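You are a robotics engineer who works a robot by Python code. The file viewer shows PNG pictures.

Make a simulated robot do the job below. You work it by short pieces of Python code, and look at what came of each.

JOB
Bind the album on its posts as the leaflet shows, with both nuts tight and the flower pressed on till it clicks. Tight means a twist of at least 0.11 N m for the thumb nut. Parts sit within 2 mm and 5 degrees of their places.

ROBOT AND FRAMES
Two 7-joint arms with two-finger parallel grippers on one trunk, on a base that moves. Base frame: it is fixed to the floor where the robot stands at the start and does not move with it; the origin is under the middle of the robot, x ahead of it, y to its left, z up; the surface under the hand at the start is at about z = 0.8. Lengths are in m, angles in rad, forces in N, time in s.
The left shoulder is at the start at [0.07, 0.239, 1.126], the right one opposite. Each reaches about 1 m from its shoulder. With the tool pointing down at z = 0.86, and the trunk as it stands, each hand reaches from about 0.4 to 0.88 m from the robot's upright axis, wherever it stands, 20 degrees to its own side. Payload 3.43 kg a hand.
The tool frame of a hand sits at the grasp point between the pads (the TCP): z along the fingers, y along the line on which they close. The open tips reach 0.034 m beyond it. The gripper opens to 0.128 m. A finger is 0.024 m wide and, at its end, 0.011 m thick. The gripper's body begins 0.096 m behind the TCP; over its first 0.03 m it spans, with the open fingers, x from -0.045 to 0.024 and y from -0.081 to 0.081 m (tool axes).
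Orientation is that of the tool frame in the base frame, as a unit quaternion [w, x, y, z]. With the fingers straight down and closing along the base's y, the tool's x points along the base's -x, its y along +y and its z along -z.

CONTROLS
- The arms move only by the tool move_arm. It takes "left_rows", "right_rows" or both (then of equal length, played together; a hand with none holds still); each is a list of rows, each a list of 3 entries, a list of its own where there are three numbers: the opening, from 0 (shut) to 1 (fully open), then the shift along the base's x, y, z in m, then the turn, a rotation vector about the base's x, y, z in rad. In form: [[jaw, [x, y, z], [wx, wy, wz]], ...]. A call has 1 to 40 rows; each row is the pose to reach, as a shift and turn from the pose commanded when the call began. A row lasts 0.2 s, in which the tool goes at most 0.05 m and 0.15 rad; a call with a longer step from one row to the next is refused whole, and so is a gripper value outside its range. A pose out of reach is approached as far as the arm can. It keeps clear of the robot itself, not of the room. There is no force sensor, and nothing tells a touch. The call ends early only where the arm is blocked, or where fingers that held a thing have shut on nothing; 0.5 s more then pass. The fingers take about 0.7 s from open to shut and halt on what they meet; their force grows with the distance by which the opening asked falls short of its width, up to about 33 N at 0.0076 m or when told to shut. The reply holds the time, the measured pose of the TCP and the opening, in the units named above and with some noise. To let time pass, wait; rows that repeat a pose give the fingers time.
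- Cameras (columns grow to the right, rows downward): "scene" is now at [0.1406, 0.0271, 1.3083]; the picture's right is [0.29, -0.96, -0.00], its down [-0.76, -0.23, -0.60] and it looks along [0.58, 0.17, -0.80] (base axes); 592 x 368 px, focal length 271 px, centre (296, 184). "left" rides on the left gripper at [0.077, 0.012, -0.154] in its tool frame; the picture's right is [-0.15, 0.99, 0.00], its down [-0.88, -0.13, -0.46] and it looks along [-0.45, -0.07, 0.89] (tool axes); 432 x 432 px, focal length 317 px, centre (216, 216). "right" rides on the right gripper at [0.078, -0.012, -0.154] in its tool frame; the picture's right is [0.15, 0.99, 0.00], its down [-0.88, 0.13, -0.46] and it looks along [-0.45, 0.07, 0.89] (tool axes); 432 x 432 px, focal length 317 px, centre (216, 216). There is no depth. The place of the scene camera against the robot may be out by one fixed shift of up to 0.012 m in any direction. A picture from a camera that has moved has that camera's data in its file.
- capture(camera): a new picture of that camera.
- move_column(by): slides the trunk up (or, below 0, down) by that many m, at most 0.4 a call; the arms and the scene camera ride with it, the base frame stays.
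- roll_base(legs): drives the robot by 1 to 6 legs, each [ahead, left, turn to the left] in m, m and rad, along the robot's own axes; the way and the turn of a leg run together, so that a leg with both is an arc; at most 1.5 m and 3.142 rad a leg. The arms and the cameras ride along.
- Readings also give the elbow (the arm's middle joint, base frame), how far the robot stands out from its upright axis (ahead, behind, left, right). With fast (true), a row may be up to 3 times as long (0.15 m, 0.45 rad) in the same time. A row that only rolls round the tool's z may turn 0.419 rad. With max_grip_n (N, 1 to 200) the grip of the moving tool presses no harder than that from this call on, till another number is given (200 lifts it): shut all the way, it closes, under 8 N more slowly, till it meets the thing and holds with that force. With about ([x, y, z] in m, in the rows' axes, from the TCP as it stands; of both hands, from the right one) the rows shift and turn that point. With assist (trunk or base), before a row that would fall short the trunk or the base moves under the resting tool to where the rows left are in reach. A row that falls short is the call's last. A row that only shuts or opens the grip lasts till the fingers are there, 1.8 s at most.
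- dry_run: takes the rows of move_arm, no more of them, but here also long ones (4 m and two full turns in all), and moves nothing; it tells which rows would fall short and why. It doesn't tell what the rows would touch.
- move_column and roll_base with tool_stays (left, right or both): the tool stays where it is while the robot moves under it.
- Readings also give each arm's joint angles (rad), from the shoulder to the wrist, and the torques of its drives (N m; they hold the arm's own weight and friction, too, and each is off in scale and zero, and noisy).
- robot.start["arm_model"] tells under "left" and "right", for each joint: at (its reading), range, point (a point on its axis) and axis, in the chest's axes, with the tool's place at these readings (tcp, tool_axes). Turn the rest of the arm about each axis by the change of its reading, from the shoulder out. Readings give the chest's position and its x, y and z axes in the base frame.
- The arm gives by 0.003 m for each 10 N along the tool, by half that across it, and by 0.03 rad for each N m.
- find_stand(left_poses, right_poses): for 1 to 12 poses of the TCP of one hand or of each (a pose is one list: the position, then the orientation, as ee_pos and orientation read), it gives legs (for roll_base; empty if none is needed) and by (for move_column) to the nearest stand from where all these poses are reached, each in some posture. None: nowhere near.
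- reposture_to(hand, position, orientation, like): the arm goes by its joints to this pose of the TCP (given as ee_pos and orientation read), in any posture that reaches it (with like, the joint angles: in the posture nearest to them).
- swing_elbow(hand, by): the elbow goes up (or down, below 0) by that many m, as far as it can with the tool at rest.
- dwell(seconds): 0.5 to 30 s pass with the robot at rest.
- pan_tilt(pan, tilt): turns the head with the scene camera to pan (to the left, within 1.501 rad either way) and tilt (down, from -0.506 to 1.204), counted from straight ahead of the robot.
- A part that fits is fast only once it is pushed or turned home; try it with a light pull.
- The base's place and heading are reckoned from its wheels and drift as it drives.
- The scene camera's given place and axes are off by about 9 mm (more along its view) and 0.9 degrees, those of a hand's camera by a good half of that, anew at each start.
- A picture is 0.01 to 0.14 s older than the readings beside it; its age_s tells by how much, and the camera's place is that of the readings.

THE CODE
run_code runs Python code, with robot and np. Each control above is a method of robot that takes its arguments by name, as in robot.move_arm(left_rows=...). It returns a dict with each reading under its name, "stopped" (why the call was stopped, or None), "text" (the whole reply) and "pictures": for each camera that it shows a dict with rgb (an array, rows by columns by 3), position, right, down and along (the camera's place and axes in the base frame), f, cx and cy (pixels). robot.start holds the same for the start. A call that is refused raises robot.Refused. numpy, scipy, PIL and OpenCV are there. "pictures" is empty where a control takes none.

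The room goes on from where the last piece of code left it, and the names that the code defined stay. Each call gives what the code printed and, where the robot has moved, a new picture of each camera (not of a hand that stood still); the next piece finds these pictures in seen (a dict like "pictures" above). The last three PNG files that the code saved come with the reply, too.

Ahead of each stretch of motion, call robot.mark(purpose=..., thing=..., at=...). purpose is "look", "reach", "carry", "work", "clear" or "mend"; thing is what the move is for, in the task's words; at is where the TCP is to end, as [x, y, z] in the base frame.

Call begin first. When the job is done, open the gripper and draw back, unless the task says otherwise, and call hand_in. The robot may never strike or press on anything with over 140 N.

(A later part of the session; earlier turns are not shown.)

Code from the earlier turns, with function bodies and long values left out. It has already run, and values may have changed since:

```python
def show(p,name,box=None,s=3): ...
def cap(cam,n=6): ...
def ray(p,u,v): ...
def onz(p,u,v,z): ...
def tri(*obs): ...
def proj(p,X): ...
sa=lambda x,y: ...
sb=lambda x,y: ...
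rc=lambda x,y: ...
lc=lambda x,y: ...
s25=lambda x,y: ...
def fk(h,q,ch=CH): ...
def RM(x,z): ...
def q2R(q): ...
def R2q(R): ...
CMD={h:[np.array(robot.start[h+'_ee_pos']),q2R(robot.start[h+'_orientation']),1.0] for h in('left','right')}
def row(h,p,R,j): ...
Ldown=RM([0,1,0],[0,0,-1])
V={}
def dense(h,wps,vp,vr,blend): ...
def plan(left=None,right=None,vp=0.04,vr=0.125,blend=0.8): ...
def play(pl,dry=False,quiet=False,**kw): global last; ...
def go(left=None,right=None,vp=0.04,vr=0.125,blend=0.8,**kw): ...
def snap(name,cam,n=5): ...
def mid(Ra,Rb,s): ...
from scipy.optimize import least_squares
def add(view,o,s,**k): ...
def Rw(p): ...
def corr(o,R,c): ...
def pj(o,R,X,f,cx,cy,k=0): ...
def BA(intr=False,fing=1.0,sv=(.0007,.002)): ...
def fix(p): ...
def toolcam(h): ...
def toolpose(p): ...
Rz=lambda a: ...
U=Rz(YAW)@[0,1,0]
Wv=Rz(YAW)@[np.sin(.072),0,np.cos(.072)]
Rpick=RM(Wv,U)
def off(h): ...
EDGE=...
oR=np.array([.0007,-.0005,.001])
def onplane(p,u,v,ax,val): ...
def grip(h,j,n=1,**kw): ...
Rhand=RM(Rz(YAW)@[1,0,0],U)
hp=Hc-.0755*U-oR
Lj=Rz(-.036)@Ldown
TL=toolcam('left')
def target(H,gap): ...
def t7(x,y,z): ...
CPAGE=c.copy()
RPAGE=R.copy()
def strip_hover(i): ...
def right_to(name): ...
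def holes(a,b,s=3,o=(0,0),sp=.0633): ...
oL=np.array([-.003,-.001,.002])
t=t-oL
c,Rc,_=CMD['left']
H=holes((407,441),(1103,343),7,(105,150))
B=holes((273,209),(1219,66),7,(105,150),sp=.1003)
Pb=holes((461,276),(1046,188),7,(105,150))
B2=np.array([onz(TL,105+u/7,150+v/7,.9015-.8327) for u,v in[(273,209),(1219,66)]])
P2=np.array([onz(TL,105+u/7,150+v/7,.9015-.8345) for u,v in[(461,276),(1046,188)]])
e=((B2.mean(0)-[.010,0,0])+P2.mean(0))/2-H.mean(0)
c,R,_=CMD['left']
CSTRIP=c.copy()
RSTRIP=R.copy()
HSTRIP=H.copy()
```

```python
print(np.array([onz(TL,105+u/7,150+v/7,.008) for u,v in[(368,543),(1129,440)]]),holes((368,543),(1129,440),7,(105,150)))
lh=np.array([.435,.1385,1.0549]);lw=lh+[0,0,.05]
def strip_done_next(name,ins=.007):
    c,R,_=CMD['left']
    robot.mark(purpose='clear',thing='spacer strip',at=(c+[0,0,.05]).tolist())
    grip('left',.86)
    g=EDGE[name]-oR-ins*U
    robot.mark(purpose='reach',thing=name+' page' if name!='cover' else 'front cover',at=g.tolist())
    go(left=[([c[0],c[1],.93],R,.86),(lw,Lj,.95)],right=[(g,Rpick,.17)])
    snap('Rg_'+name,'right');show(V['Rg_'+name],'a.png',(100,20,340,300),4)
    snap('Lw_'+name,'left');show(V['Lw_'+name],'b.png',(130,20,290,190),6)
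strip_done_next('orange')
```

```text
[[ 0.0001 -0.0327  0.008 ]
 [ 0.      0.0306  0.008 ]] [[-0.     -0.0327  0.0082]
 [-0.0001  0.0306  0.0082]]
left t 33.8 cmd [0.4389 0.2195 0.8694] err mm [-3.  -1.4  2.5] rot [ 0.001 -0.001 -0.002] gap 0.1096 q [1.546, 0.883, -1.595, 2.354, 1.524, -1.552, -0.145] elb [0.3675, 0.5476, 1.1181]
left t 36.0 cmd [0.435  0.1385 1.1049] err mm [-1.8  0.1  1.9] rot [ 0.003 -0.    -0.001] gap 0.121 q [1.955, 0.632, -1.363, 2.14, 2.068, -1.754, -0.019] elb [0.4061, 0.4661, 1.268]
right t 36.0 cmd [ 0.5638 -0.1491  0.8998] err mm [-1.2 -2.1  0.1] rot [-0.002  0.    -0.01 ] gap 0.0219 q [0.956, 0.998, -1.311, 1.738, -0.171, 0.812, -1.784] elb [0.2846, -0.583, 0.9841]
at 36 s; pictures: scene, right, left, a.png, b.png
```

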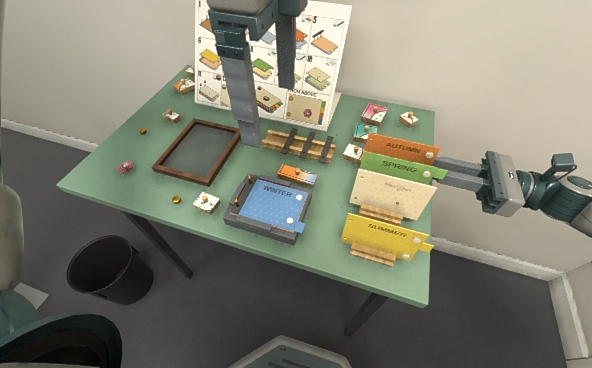

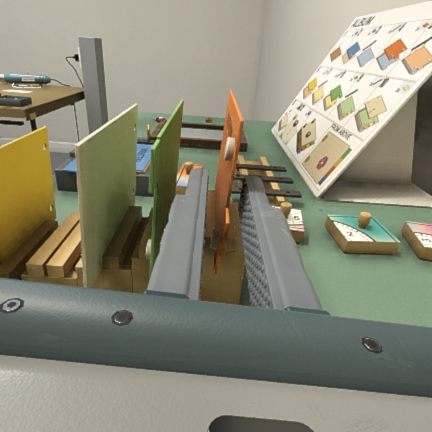

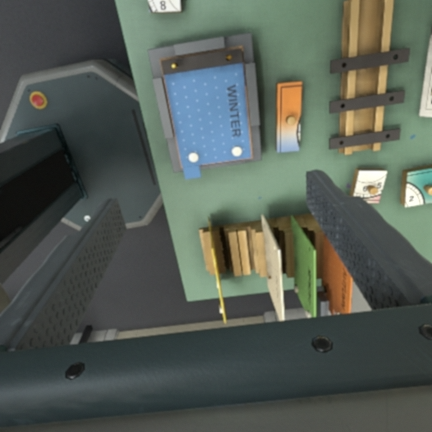

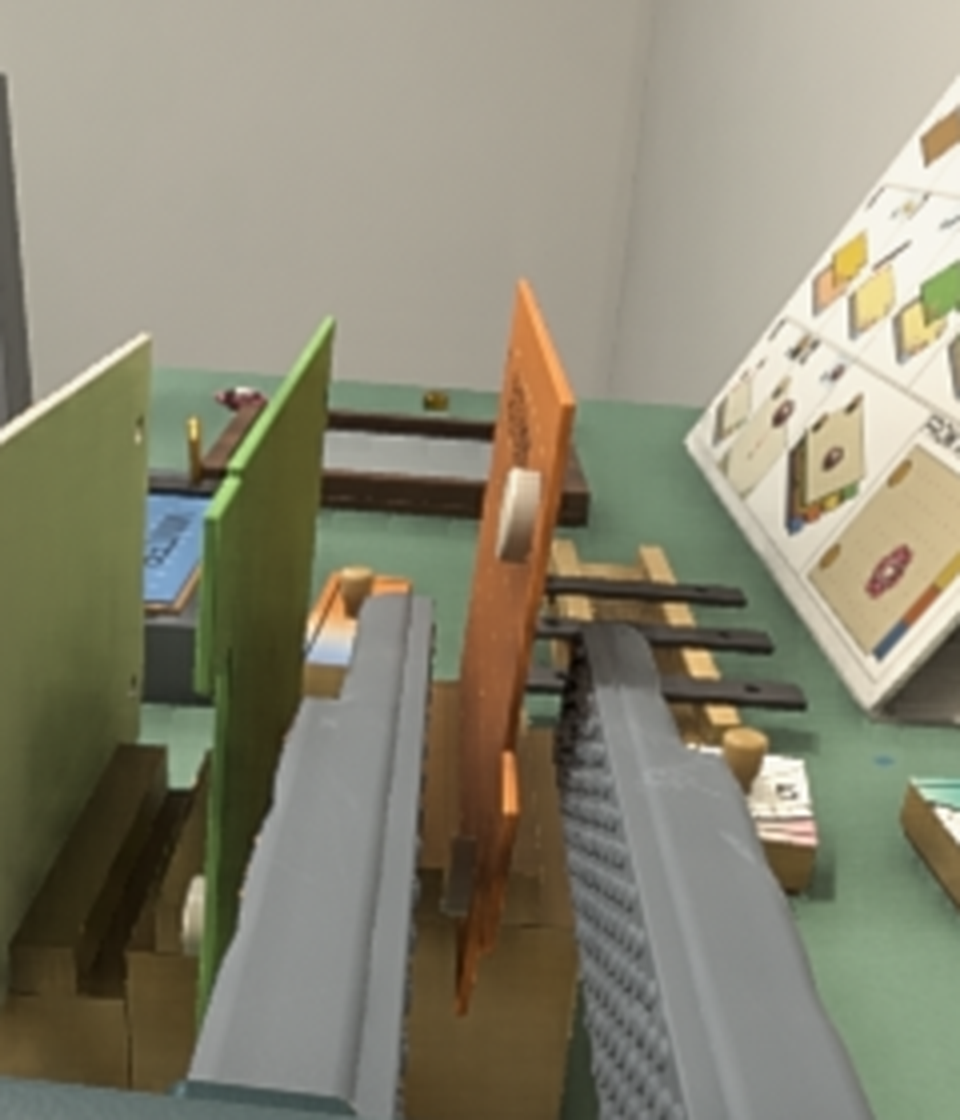

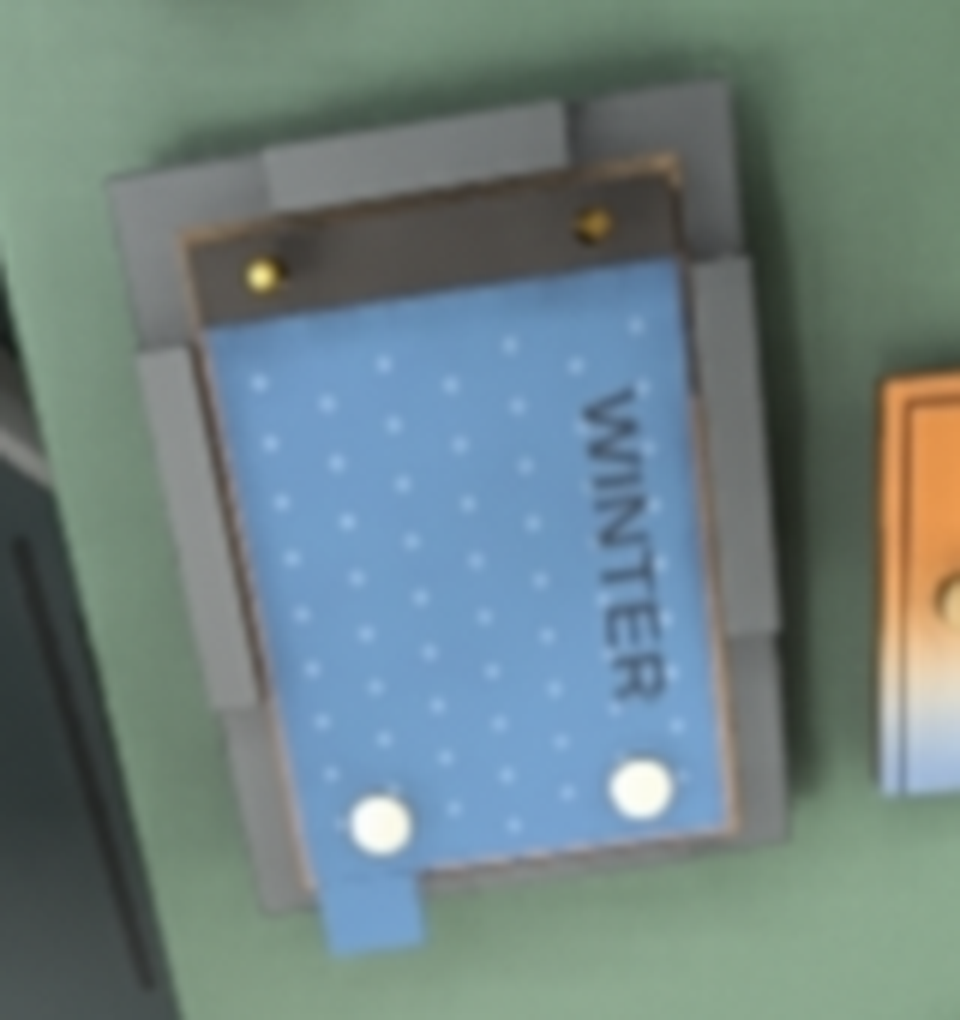

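```python
def nm(name): return name+' page' if name!='cover' else 'front cover'
def bring(name,hp_=None,jl=.86):
    hq=hp if hp_ is None else hp_
    grip('right',0,max_grip_n=20)
    robot.mark(purpose='carry',thing=nm(name),at=hq.tolist())
    g=CMD['right'][0];up=g+Wv*((1.04 if g[0]>.5 else 1.015)-g[2])
    pl=plan(right=[(up,Rpick,0),(hq-.03*U,Rhand,0),(hq,Rhand,0)])
    d=play(pl,dry=True);assert 'every row' in d,d
    play(pl)
    snap('Lh_'+name,'left',3);show(V['Lh_'+name],'a.png',(100,50,300,300),5)
    snap('Rh_'+name,'right',3);show(V['Rh_'+name],'b.png',(130,20,330,270),3)
bring('orange')
```

```text
right t 37.1 cmd [ 0.5638 -0.1491  0.8998] err mm [ 1.8 -0.7 -0.3] rot [ 0.001  0.002 -0.002] gap 0.0015 q [0.956, 0.997, -1.311, 1.733, -0.171, 0.815, -1.784] elb [0.2856, -0.5816, 0.9833]
right t 41.1 cmd [0.4323 0.0651 1.029 ] err mm [-0.2 -0.3  0.5] rot [-0.003  0.003 -0.002] gap 0.0015 q [1.272, 0.752, -1.531, 2.342, 0.288, -0.063, -0.564] elb [0.3914, -0.5067, 1.0295]
at 41 s; pictures: scene, right, a.png, b.png
```

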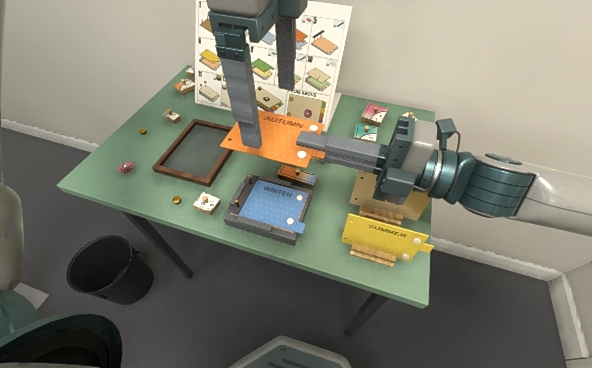

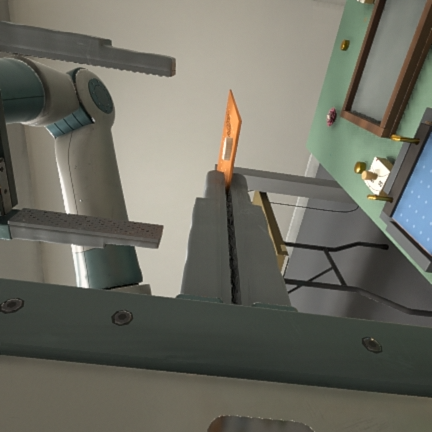

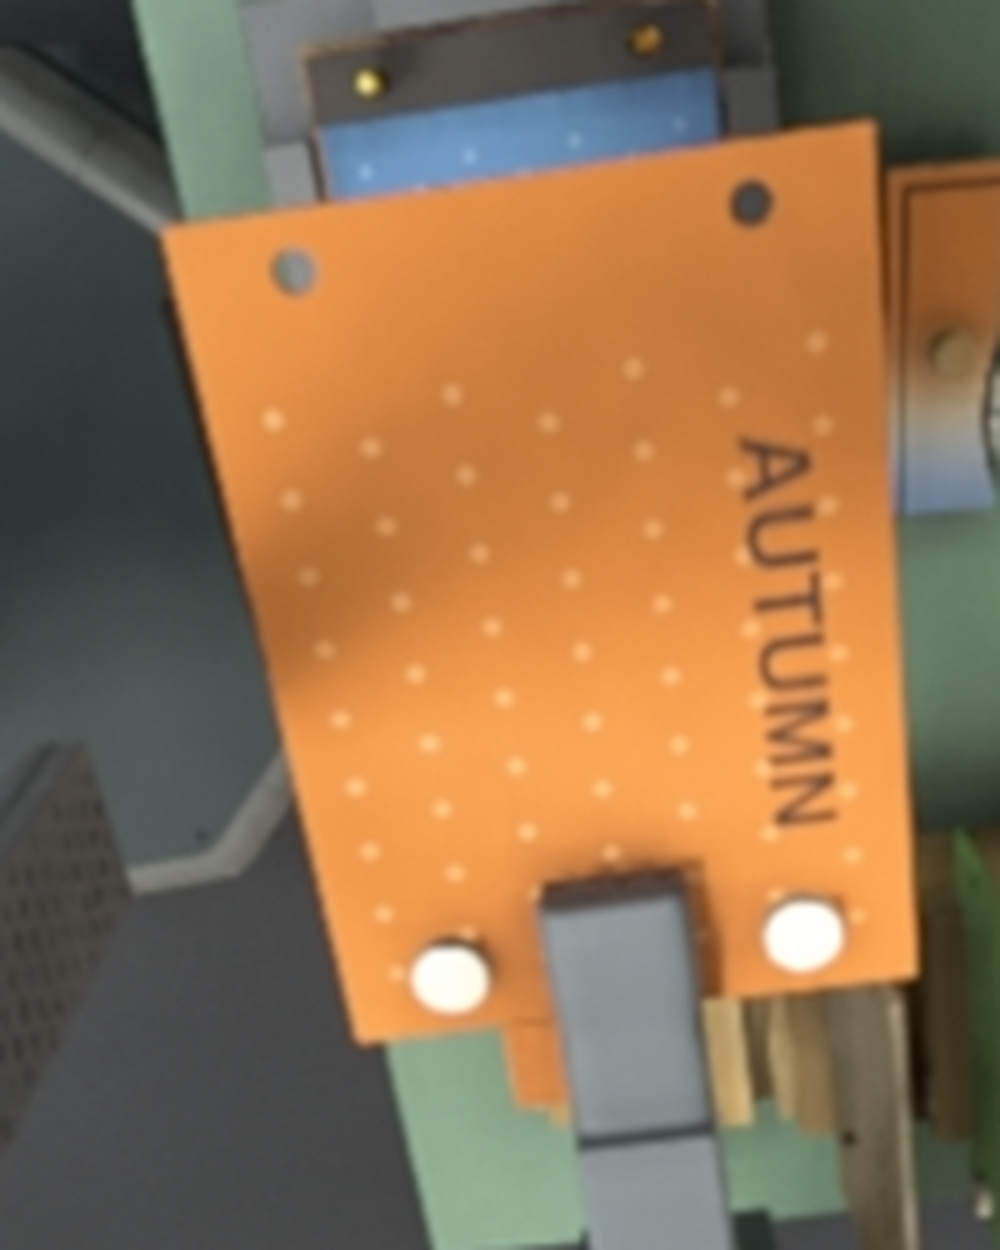

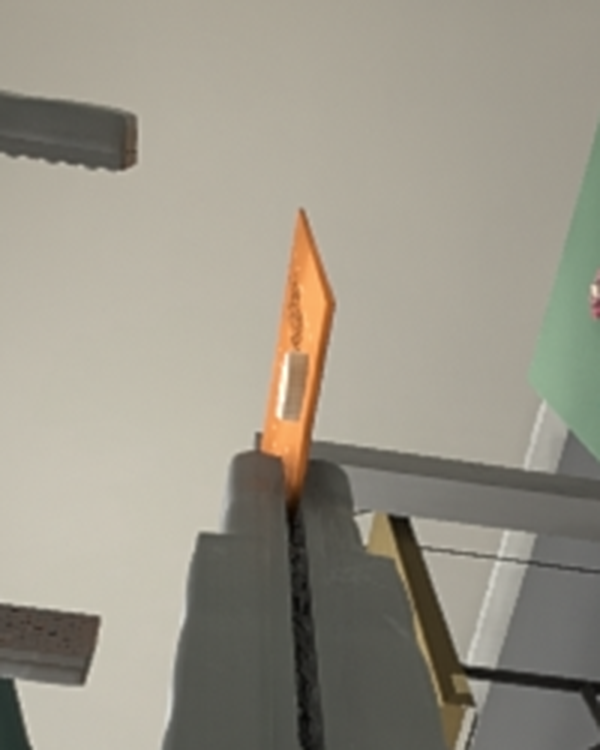

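```python
def seq(*segs):
    save={h:list(CMD[h]) for h in CMD};out={'left':[],'right':[]};used=set()
    for s in segs:
        pl=plan(**s);n=len(next(iter(pl.values())));used|=set(pl)
        for h in out:
            out[h]+=pl.get(h,[tuple(CMD[h])]*n);CMD[h]=list(out[h][-1])
    CMD.update(save);return {h:out[h] for h in used}
def pagefit(px,o,s,w=.0972,l=.1346):
    f=lambda z:np.array([onz(TL,o[0]+u/s,o[1]+v/s,z) for u,v in px])
    d=lambda Q:np.linalg.norm(Q-np.roll(Q,-1,0),axis=1)
    z=least_squares(lambda z:(d(f(z[0]))-[w,l,w,l])*1e3,[.07]).x[0];Q=f(z)
    ax=Q[0]+Q[1]-Q[2]-Q[3];print(Q.mean(0),d(Q),np.arctan2(ax[1],ax[0]));return Q.mean(0),np.arctan2(ax[1],ax[0])
def take(name,m,a,jl=.86,zt=.0283):
    c,R,_=CMD['left'];g=c+R@[m[0],m[1],m[2]-zt];print('to',g)
    assert abs(g[2]-lh[2])<.003
    robot.mark(purpose='reach',thing=nm(name),at=g.tolist())
    go(left=[(g,R@Rz(a),jl)],vp=.025)
    r=grip('left',0,max_grip_n=15);assert r['left_finger_gap']>.09
def carry(name,rightw,t):
    hq=CMD['right'][0]
    robot.mark(purpose='carry',thing=nm(name),at=[t[0],t[1],.875])
    pl=seq(dict(right=[(hq,Rhand,.17)]),dict(right=[(hq-.05*U,Rhand,.17)],vp=.022),dict(left=[(t+[0,0,.06],RPAGE,0),(t,RPAGE,0)],right=rightw))
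    d=play(pl,dry=True);assert 'every row' in d,d
    r=play(pl)
    snap('Lo_'+name,'left');show(V['Lo_'+name],'a.png',(95,55,305,150),7);print(toolpose(V['Lo_'+name])[0])
    snap('Ro_'+name,'right');show(V['Ro_'+name],'b.png',(100,20,340,300),4)
m,a=pagefit([(162,230),(876,120),(918,977),(356,1045)],(100,50),5)
take('orange',m,a)
carry('orange',right_to('yellow'),CPAGE)
```

```text
[-0.0004  0.0025  0.0759] [0.0969 0.1348 0.0975 0.1344] 0.012691238467725026
to [0.4374 0.138  1.0573]
left t 42.0 cmd [0.4374 0.138  1.0573] err mm [-2.8  0.6  1.2] rot [ 0.004  0.001 -0.005] gap 0.1117 q [1.89, 0.642, -1.414, 2.204, 1.981, -1.695, -0.017] elb [0.4127, 0.4701, 1.2436]
left t 43.3 cmd [0.4374 0.138  1.0573] err mm [-2.3  0.8  1.6] rot [ 0.006 -0.    -0.002] gap 0.0974 q [1.892, 0.642, -1.415, 2.203, 1.981, -1.696, -0.014] elb [0.4127, 0.4701, 1.2436]
right t 48.2 cmd [ 0.3942 -0.2097  0.8572] err mm [-0.5 -1.8  1.7] rot [ 0.    -0.002 -0.002] gap 0.0217 q [0.787, 1.319, -1.477, 2.053, 0.003, 0.808, -2.201] elb [0.1703, -0.6473, 1.0295]
left t 48.2 cmd [0.435  0.1589 0.8964] err mm [-2.8 -0.7  2.5] rot [0.    0.003 0.   ] gap 0.0974 q [1.618, 0.716, -1.592, 2.34, 1.602, -1.552, 0.019] elb [0.4128, 0.4943, 1.1422]
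[0.4308 0.1586 0.8999]
at 48 s; pictures: scene, right, left, a.png, b.png
```

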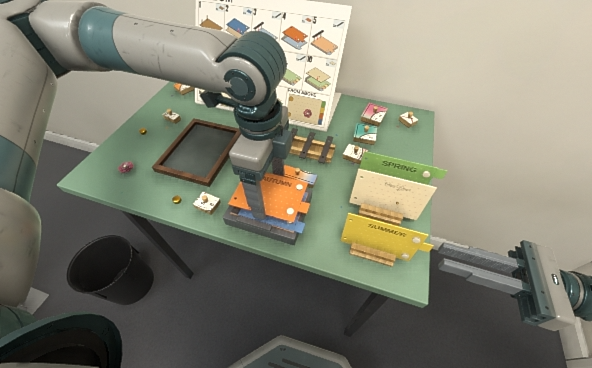

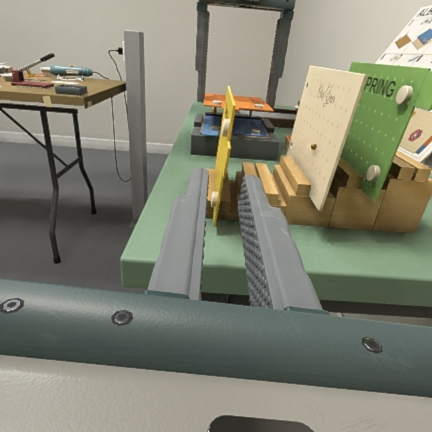

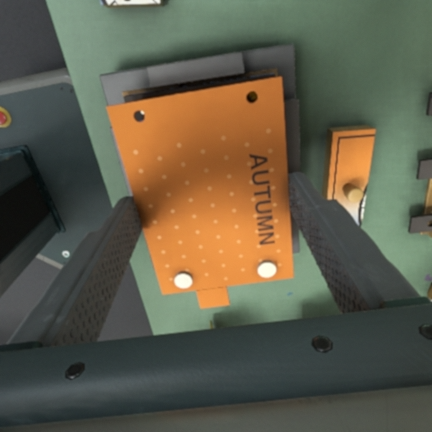

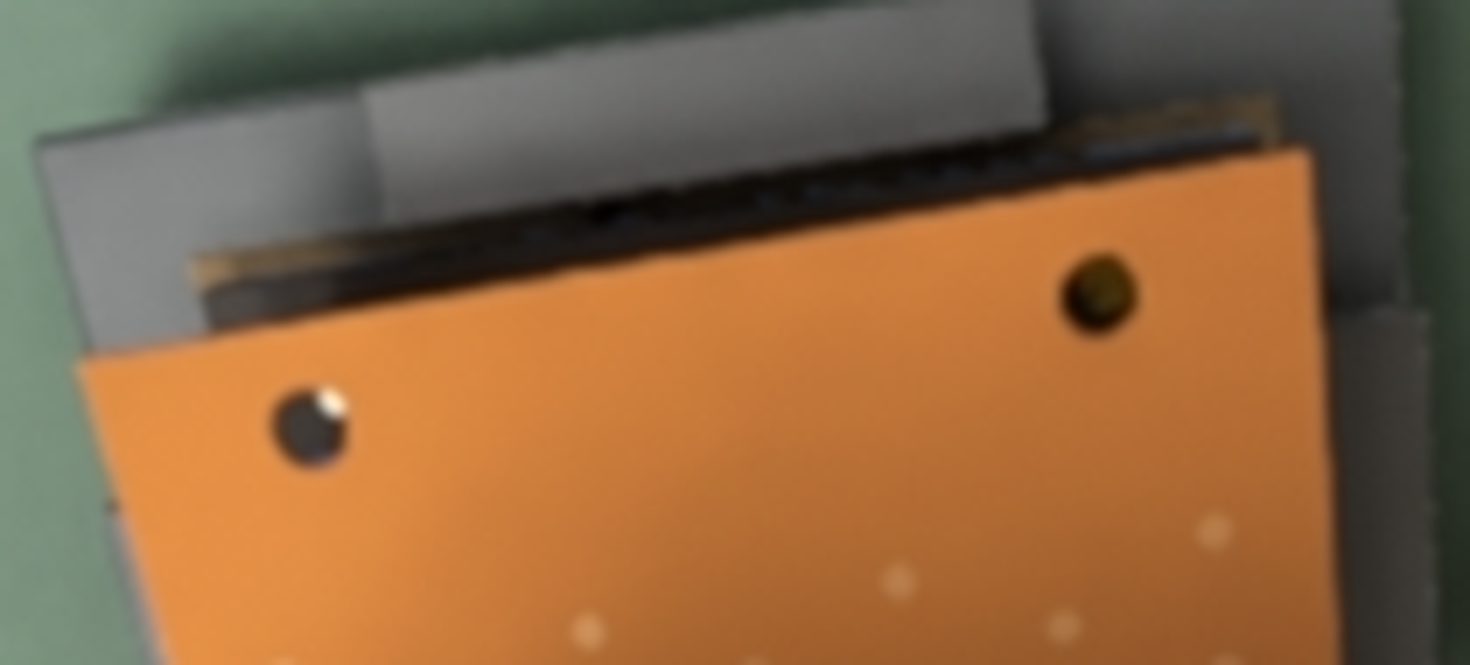

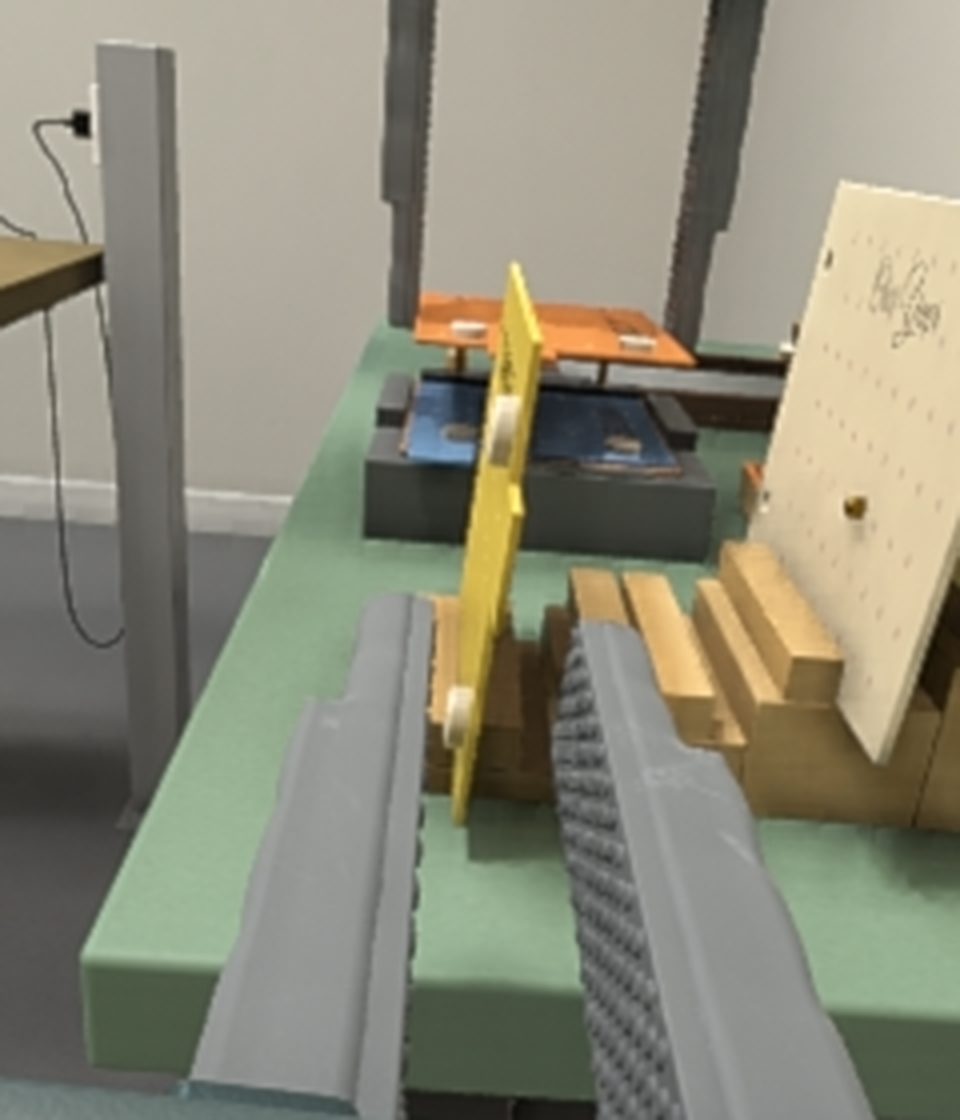

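```python
def align(hp_,bp,o=(95,55),zb=None):
    H=holes(*hp_,7,o);Bs=holes(*bp,7,o,sp=.1003)
    if zb is None: zb=CMD['left'][0][2]+.0026-.8327
    B=np.array([onz(TL,o[0]+u/7,o[1]+v/7,zb) for u,v in bp])
    ang=lambda Q:np.arctan2(-(Q[1,0]-Q[0,0]),Q[1,1]-Q[0,1])
    a=ang(B)-ang(H);pm=B.mean(0)+Rz(ang(B))@[-.010,-.0001,0]
    e=pm-Rz(a)@H.mean(0);e[2]=0
    print('H',H.mean(0),'zb',zb,Bs[0,2],'miss mm',((pm-H.mean(0))[:2]*1e3).round(2),'yaw',a)
    c,R,_=CMD['left'];return c+R@e,R@Rz(a)
c,R=align([(310,428),(1099,295)],[(190,259),(1277,92)]);print(c)
r=go(left=[(c+[0,0,-.004],R,0)])
snap('Lo2','left');show(V['Lo2'],'a.png',(95,55,305,150),7)
```

```text
H [ 0.0599 -0.001   0.0301] zb 0.06630000000000014 0.06610022871860755 miss mm [0.91 2.35] yaw 0.0180427457731782
[0.4363 0.1597 0.8964]
left t 48.8 cmd [0.4363 0.1597 0.8924] err mm [-3.5 -0.1  2.8] rot [0.002 0.004 0.003] gap 0.0974 q [1.611, 0.719, -1.595, 2.335, 1.593, -1.55, -0.005] elb [0.4163, 0.498, 1.1397]
at 49 s; pictures: scene, left, a.png
```

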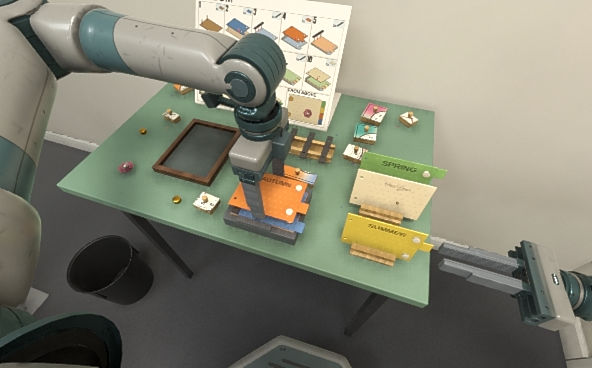

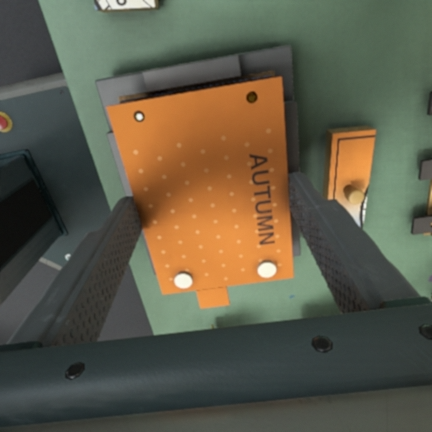

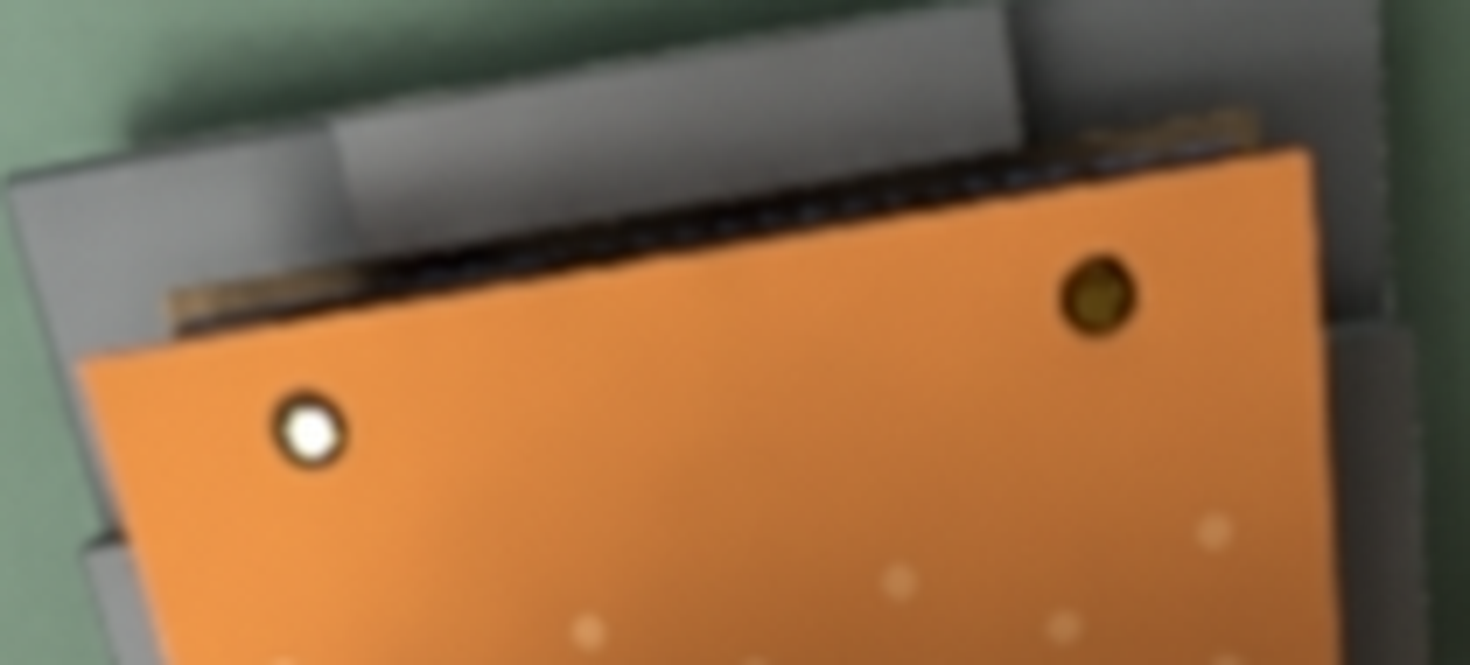

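```python
def down(z,box):
    c,R,_=CMD['left'];go(left=[([c[0],c[1],z],R,0)],vp=.007)
    snap('Ld','left');show(V['Ld'],'a.png',box,4);print(toolpose(V['Ld'])[0])
down(.871,(80,40,330,320))
```

```text
left t 50.2 cmd [0.4363 0.1597 0.871 ] err mm [-3.6 -0.7  2.9] rot [0.002 0.004 0.003] gap 0.0974 q [1.571, 0.719, -1.62, 2.335, 1.538, -1.536, -0.005] elb [0.412, 0.4979, 1.1237]
[0.4335 0.1586 0.8745]
at 50 s; pictures: scene, left, a.png
```

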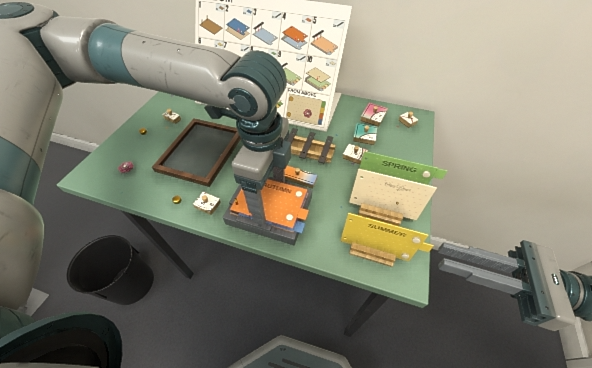

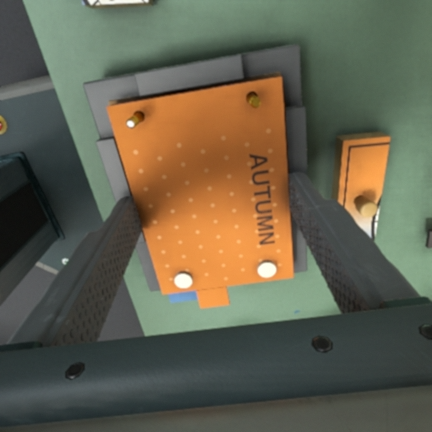

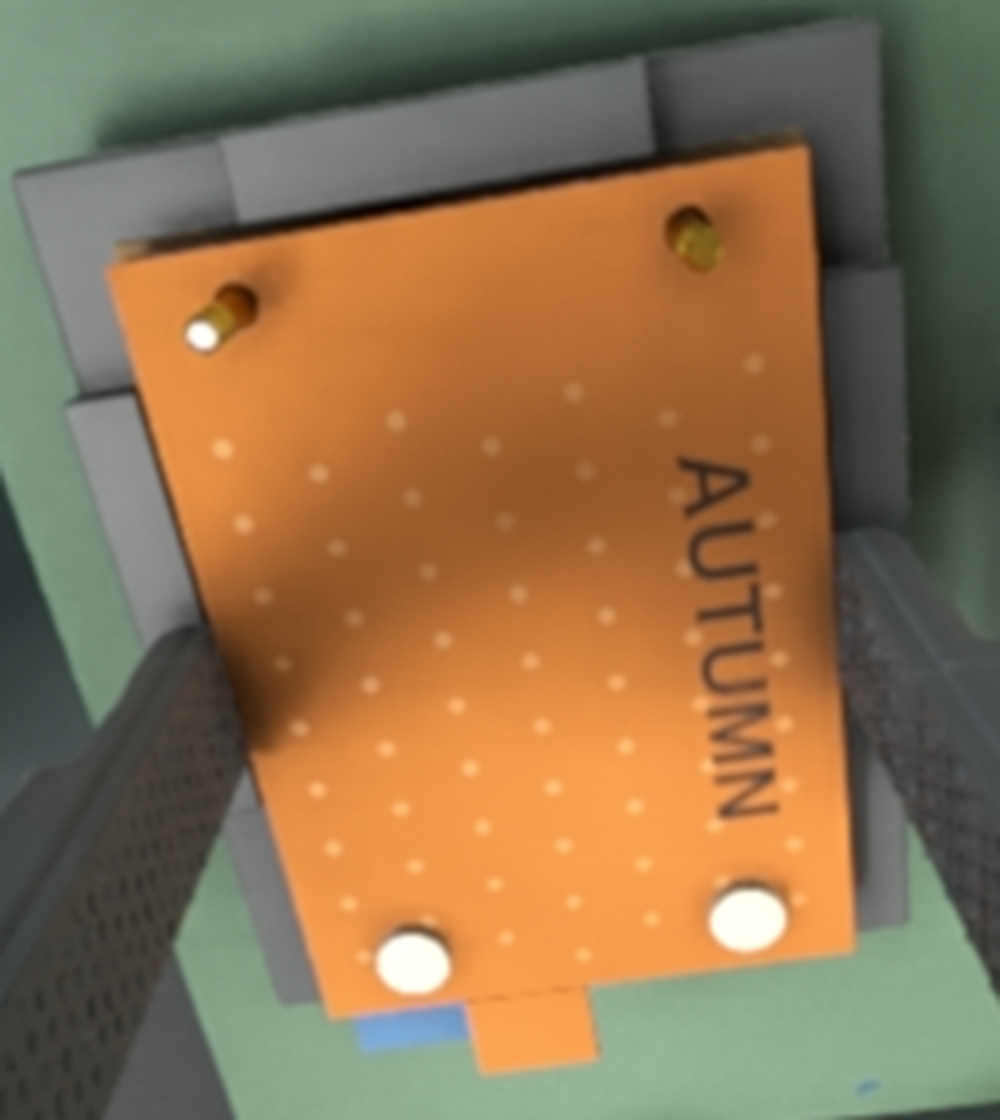

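```python
SG={2:([.6453,.1816,.841],-.044),3:([.6435,.1316,.841],-.044),4:([.6413,.0817,.841],-.038)}
def page_done_strip(name,i):
    c,R,_=CMD['left']
    robot.mark(purpose='clear',thing=nm(name),at=(c+[0,0,.045]).tolist())
    grip('left',.85)
    g=np.array(SG[i][0]);Rg=Rz(SG[i][1])@Ldown
    robot.mark(purpose='reach',thing='spacer strip',at=g.tolist())
    go(left=[([c[0],c[1],.925],R,.85),([g[0]-.015,g[1],.91],Rg,.85),(g+[0,0,.04],Rg,.85),(g,Rg,.85)],blend=.6,vp=.035)
    r=grip('left',0,max_grip_n=12);assert r['left_finger_gap']>.09
    snap('Ls','left');show(V['Ls'],'a.png',(105,150,315,245),7)
    snap('Ss','scene');show(V['Ss'],'b.png',(205,145,345,255),6)
page_done_strip('orange',2)
```

```text
left t 50.8 cmd [0.4363 0.1597 0.871 ] err mm [-4.  -0.7  3.1] rot [0.002 0.004 0.003] gap 0.1082 q [1.571, 0.719, -1.62, 2.337, 1.538, -1.536, -0.003] elb [0.412, 0.4979, 1.1237]
left t 53.6 cmd [0.6453 0.1816 0.841 ] err mm [-2.4  0.   2.6] rot [ 0.003 -0.     0.002] gap 0.1082 q [1.532, 0.599, -1.63, 1.637, 1.531, -1.494, -0.572] elb [0.4414, 0.4538, 1.1089]
left t 54.9 cmd [0.6453 0.1816 0.841 ] err mm [-2.5  0.3  2.8] rot [0.    0.003 0.003] gap 0.0977 q [1.531, 0.602, -1.627, 1.637, 1.531, -1.492, -0.574] elb [0.4412, 0.453, 1.1092]
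at 55 s; pictures: scene, left, a.png, b.png
```

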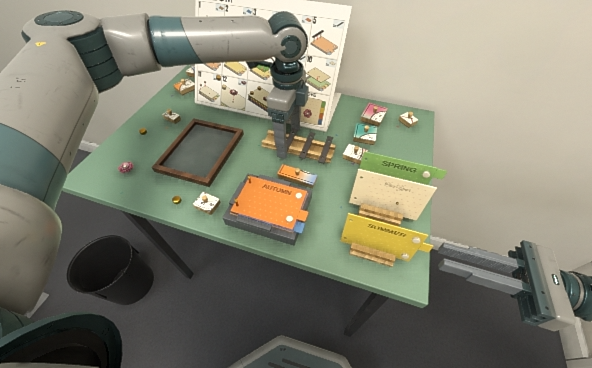

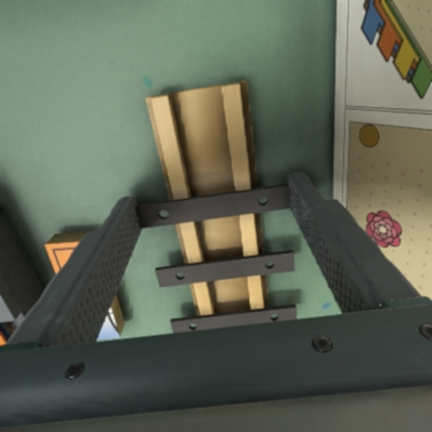

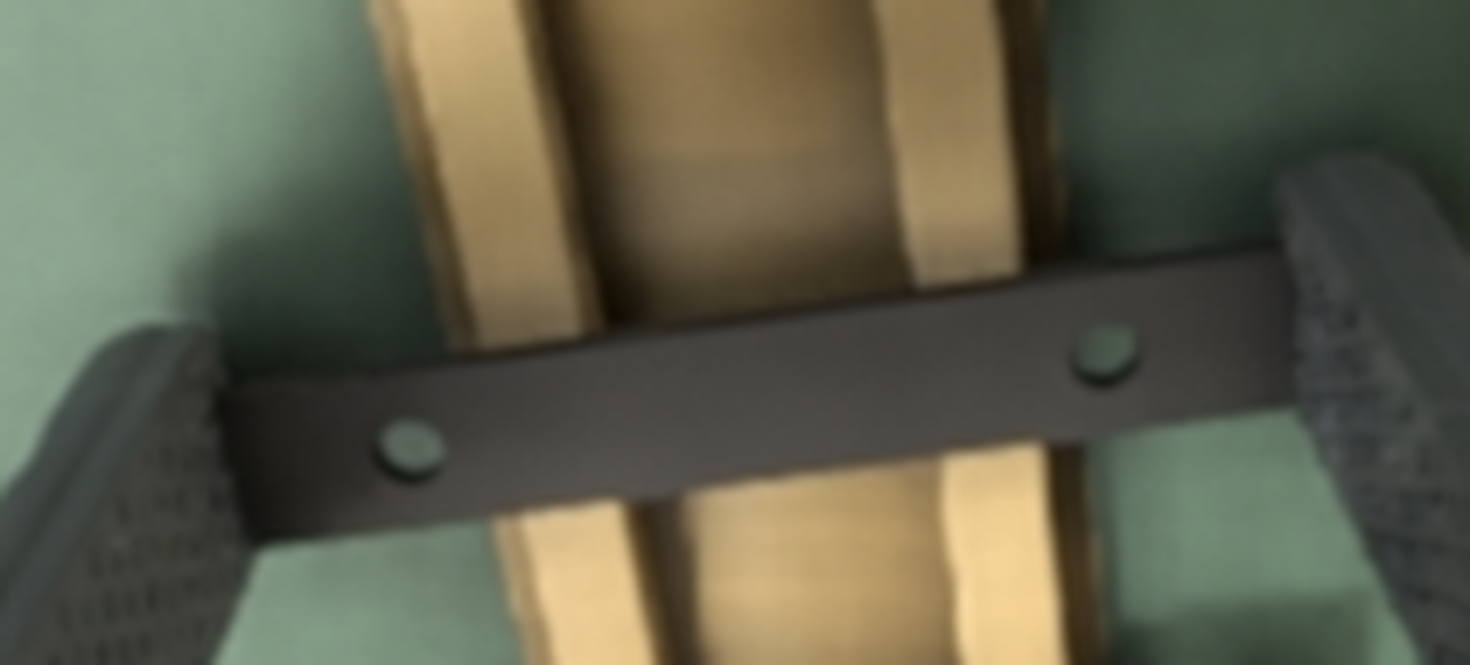

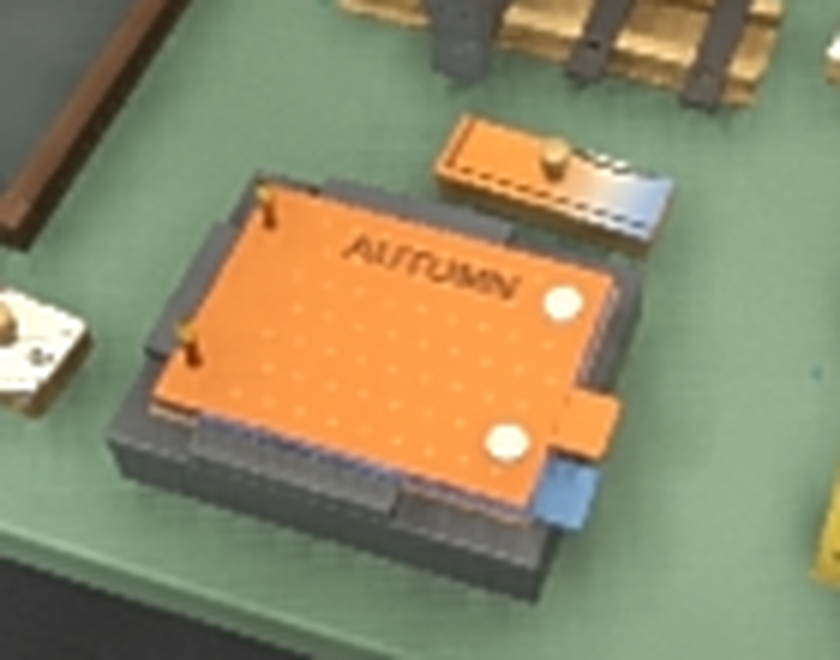

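```python
V['Lflower']=V['Ls'];show(V['Lflower'],'b.png',(330,100,432,300),6)
def carry_strip(px):
    H=holes(*px,7,(105,150));print(H)
    ang=lambda Q:np.arctan2(-(Q[1,0]-Q[0,0]),Q[1,1]-Q[0,1])
    R=RSTRIP@Rz(ang(HSTRIP)-ang(H)-.002);d=(HSTRIP-H).mean(0);d[2]=0
    t=CSTRIP+R@d+[-.0002,0,0];c,Rc,_=CMD['left']
    robot.mark(purpose='carry',thing='spacer strip',at=[t[0],t[1],.878])
    go(left=[([c[0],c[1],.89],Rc,0),([c[0]-.05,c[1]+.25*(t[1]-c[1]),.925],R,0),([t[0],t[1],.925],R,0),(t,R,0)],blend=.6)
    snap('Lo','left');show(V['Lo'],'a.png',(105,150,315,245),7);print(toolpose(V['Lo'])[0])
carry_strip([(410,452),(1105,355)])
```

```text
[[-0.0012 -0.0321  0.0271]
 [-0.0011  0.0312  0.0271]]
left t 57.2 cmd [0.4386 0.2206 0.8989] err mm [-3.4  0.7  3.2] rot [ 0.004  0.001 -0.002] gap 0.0977 q [1.618, 0.89, -1.581, 2.356, 1.607, -1.573, -0.148] elb [0.3656, 0.5534, 1.1387]
[0.4365 0.2223 0.9036]
at 57 s; pictures: scene, left, b.png, a.png
```

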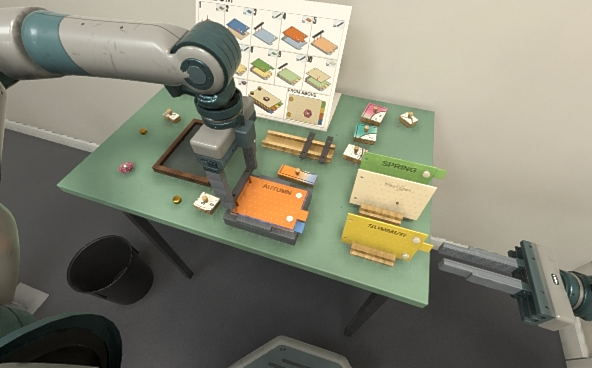

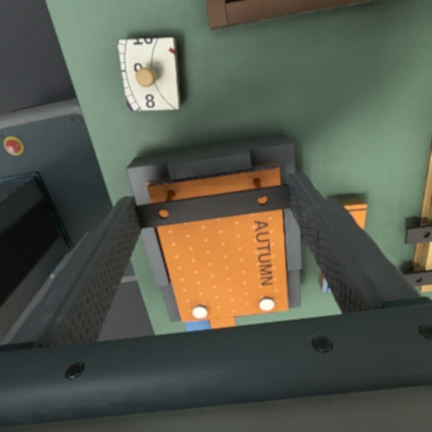

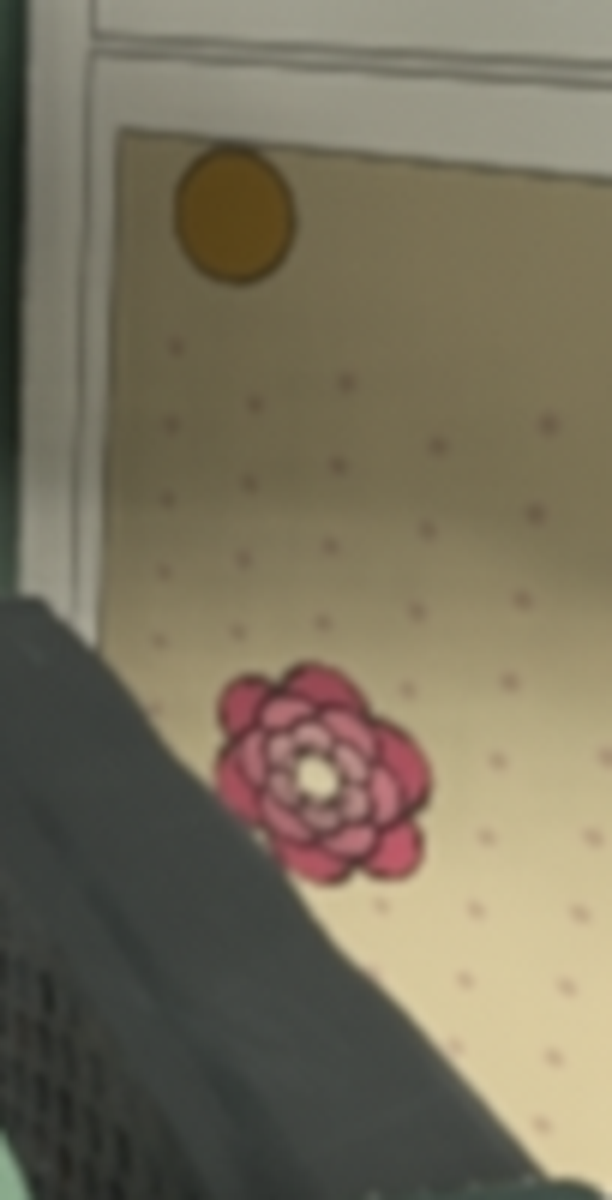

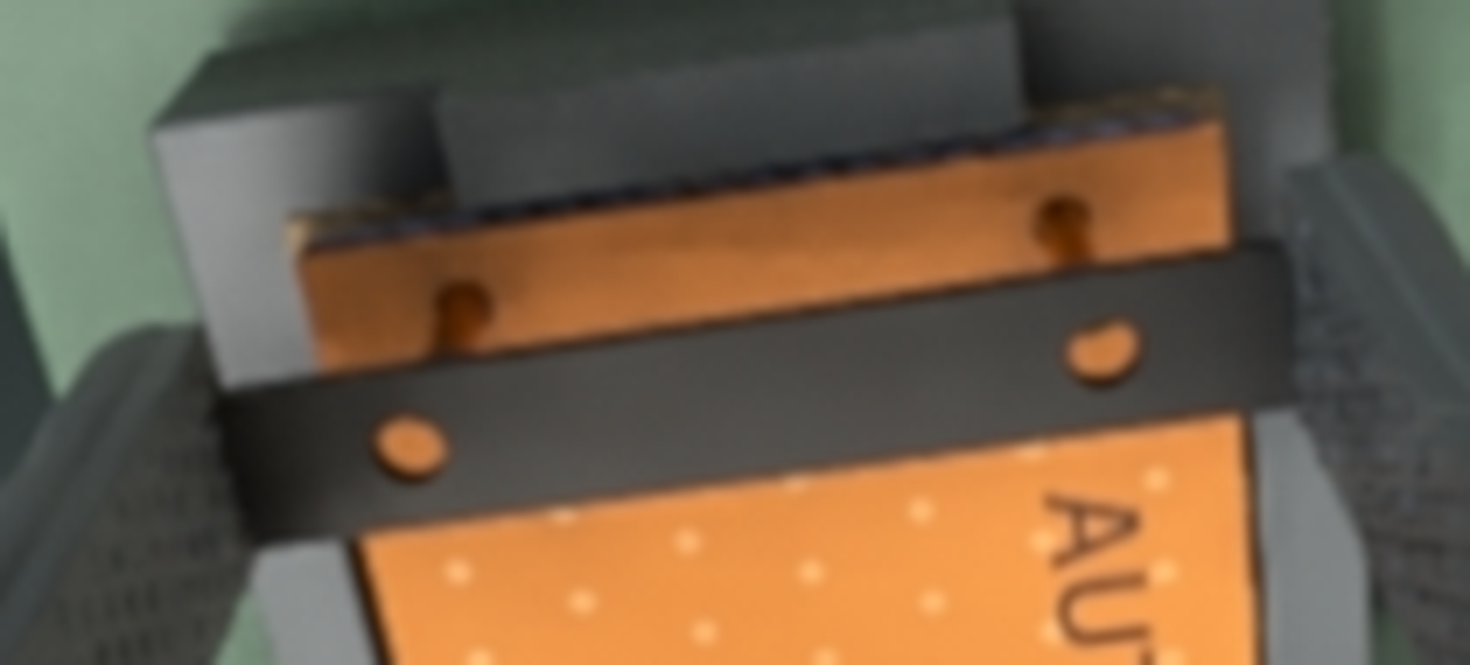

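```python
c,R=align([(410,450),(1103,353)],[(283,228),(1224,88)],o=(105,150),zb=.0695)
r=go(left=[(c+[0,0,-.003],R,0),(c+[0,0,-.0095],R,0)],vp=.004)
snap('Lo2','left');show(V['Lo2'],'a.png',(105,150,315,245),7)
```

```text
H [-0.0012 -0.0005  0.0277] zb 0.0695 0.06946936959038033 miss mm [-1.44  0.6 ] yaw -0.0022608068034859208
left t 58.2 cmd [0.4392 0.2191 0.8894] err mm [-3.1  1.   4.2] rot [ 0.006  0.003 -0.005] gap 0.0977 q [1.6, 0.883, -1.59, 2.351, 1.587, -1.564, -0.147] elb [0.3652, 0.5501, 1.1338]
at 58 s; pictures: scene, left, a.png
```

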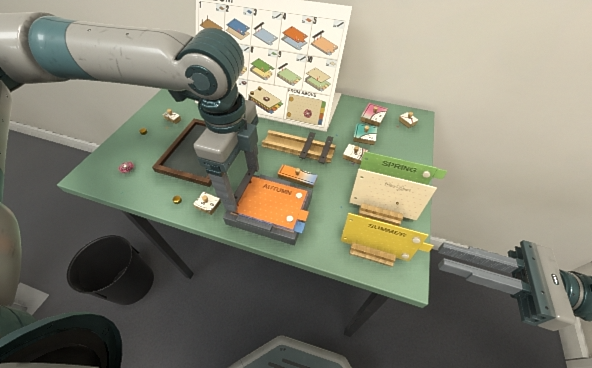

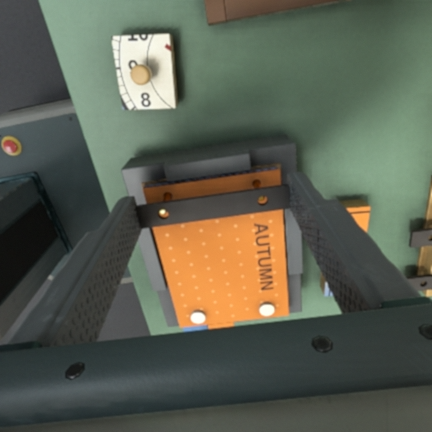

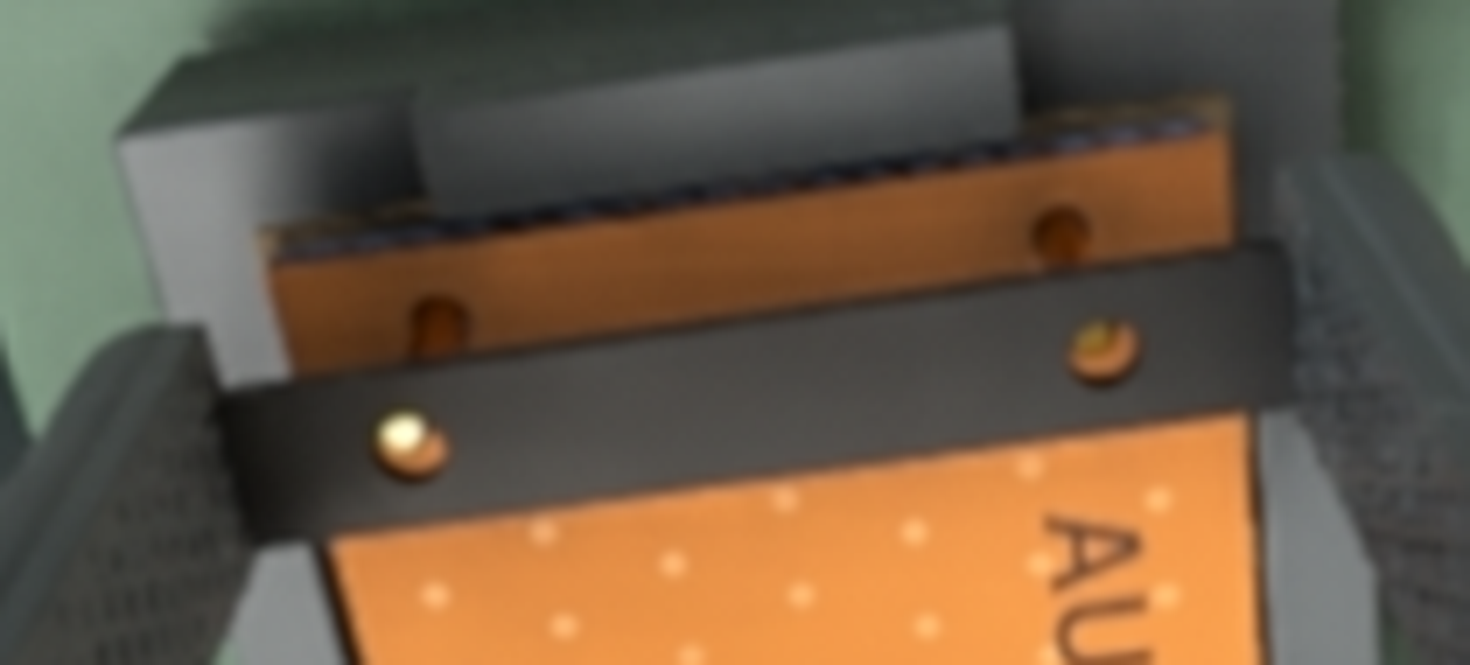

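```python
c,R=align([(410,450),(1103,353)],[(256,236),(1231,95)],o=(105,150),zb=.0605)
def tipmiss(hp_,tp,zt,o=(105,150)):
    H=holes(*hp_,7,o);T=np.array([onz(TL,o[0]+u/7,o[1]+v/7,zt) for u,v in tp]);e=(T-H);print('tip miss',e*1e3);e=e.mean(0);e[2]=0;return e
e=tipmiss([(410,450),(1103,353)],[(403,433),(1096,334)],.0293)
c0,R0_,_=CMD['left'];c=(c+c0+R0_@e)/2;print(c-c0)
assert np.linalg.norm(c-c0)<.0016
c=c0+.8*(c-c0)
go(left=[(c+[0,0,-.002],R0_,0),([c[0],c[1],.8715],R0_,0)],vp=.005,blend=.3)
snap('Ld','left');show(V['Ld'],'a.png',(105,150,315,245),7)
```

```text
H [-0.0012 -0.0005  0.0277] zb 0.0605 0.061431114291782024 miss mm [ 1.   -0.08] yaw 0.00183390440615824
tip miss [[ 1.0604 -0.6383  1.5791]
 [ 1.2232 -0.309   1.5791]]
[-0.0002  0.0011  0.    ]
left t 59.7 cmd [0.439  0.22   0.8715] err mm [-3.5 -1.9  3.5] rot [ 0.006  0.003 -0.005] gap 0.0976 q [1.562, 0.883, -1.609, 2.351, 1.534, -1.548, -0.143] elb [0.3684, 0.5511, 1.1242]
at 60 s; pictures: scene, left, a.png
```

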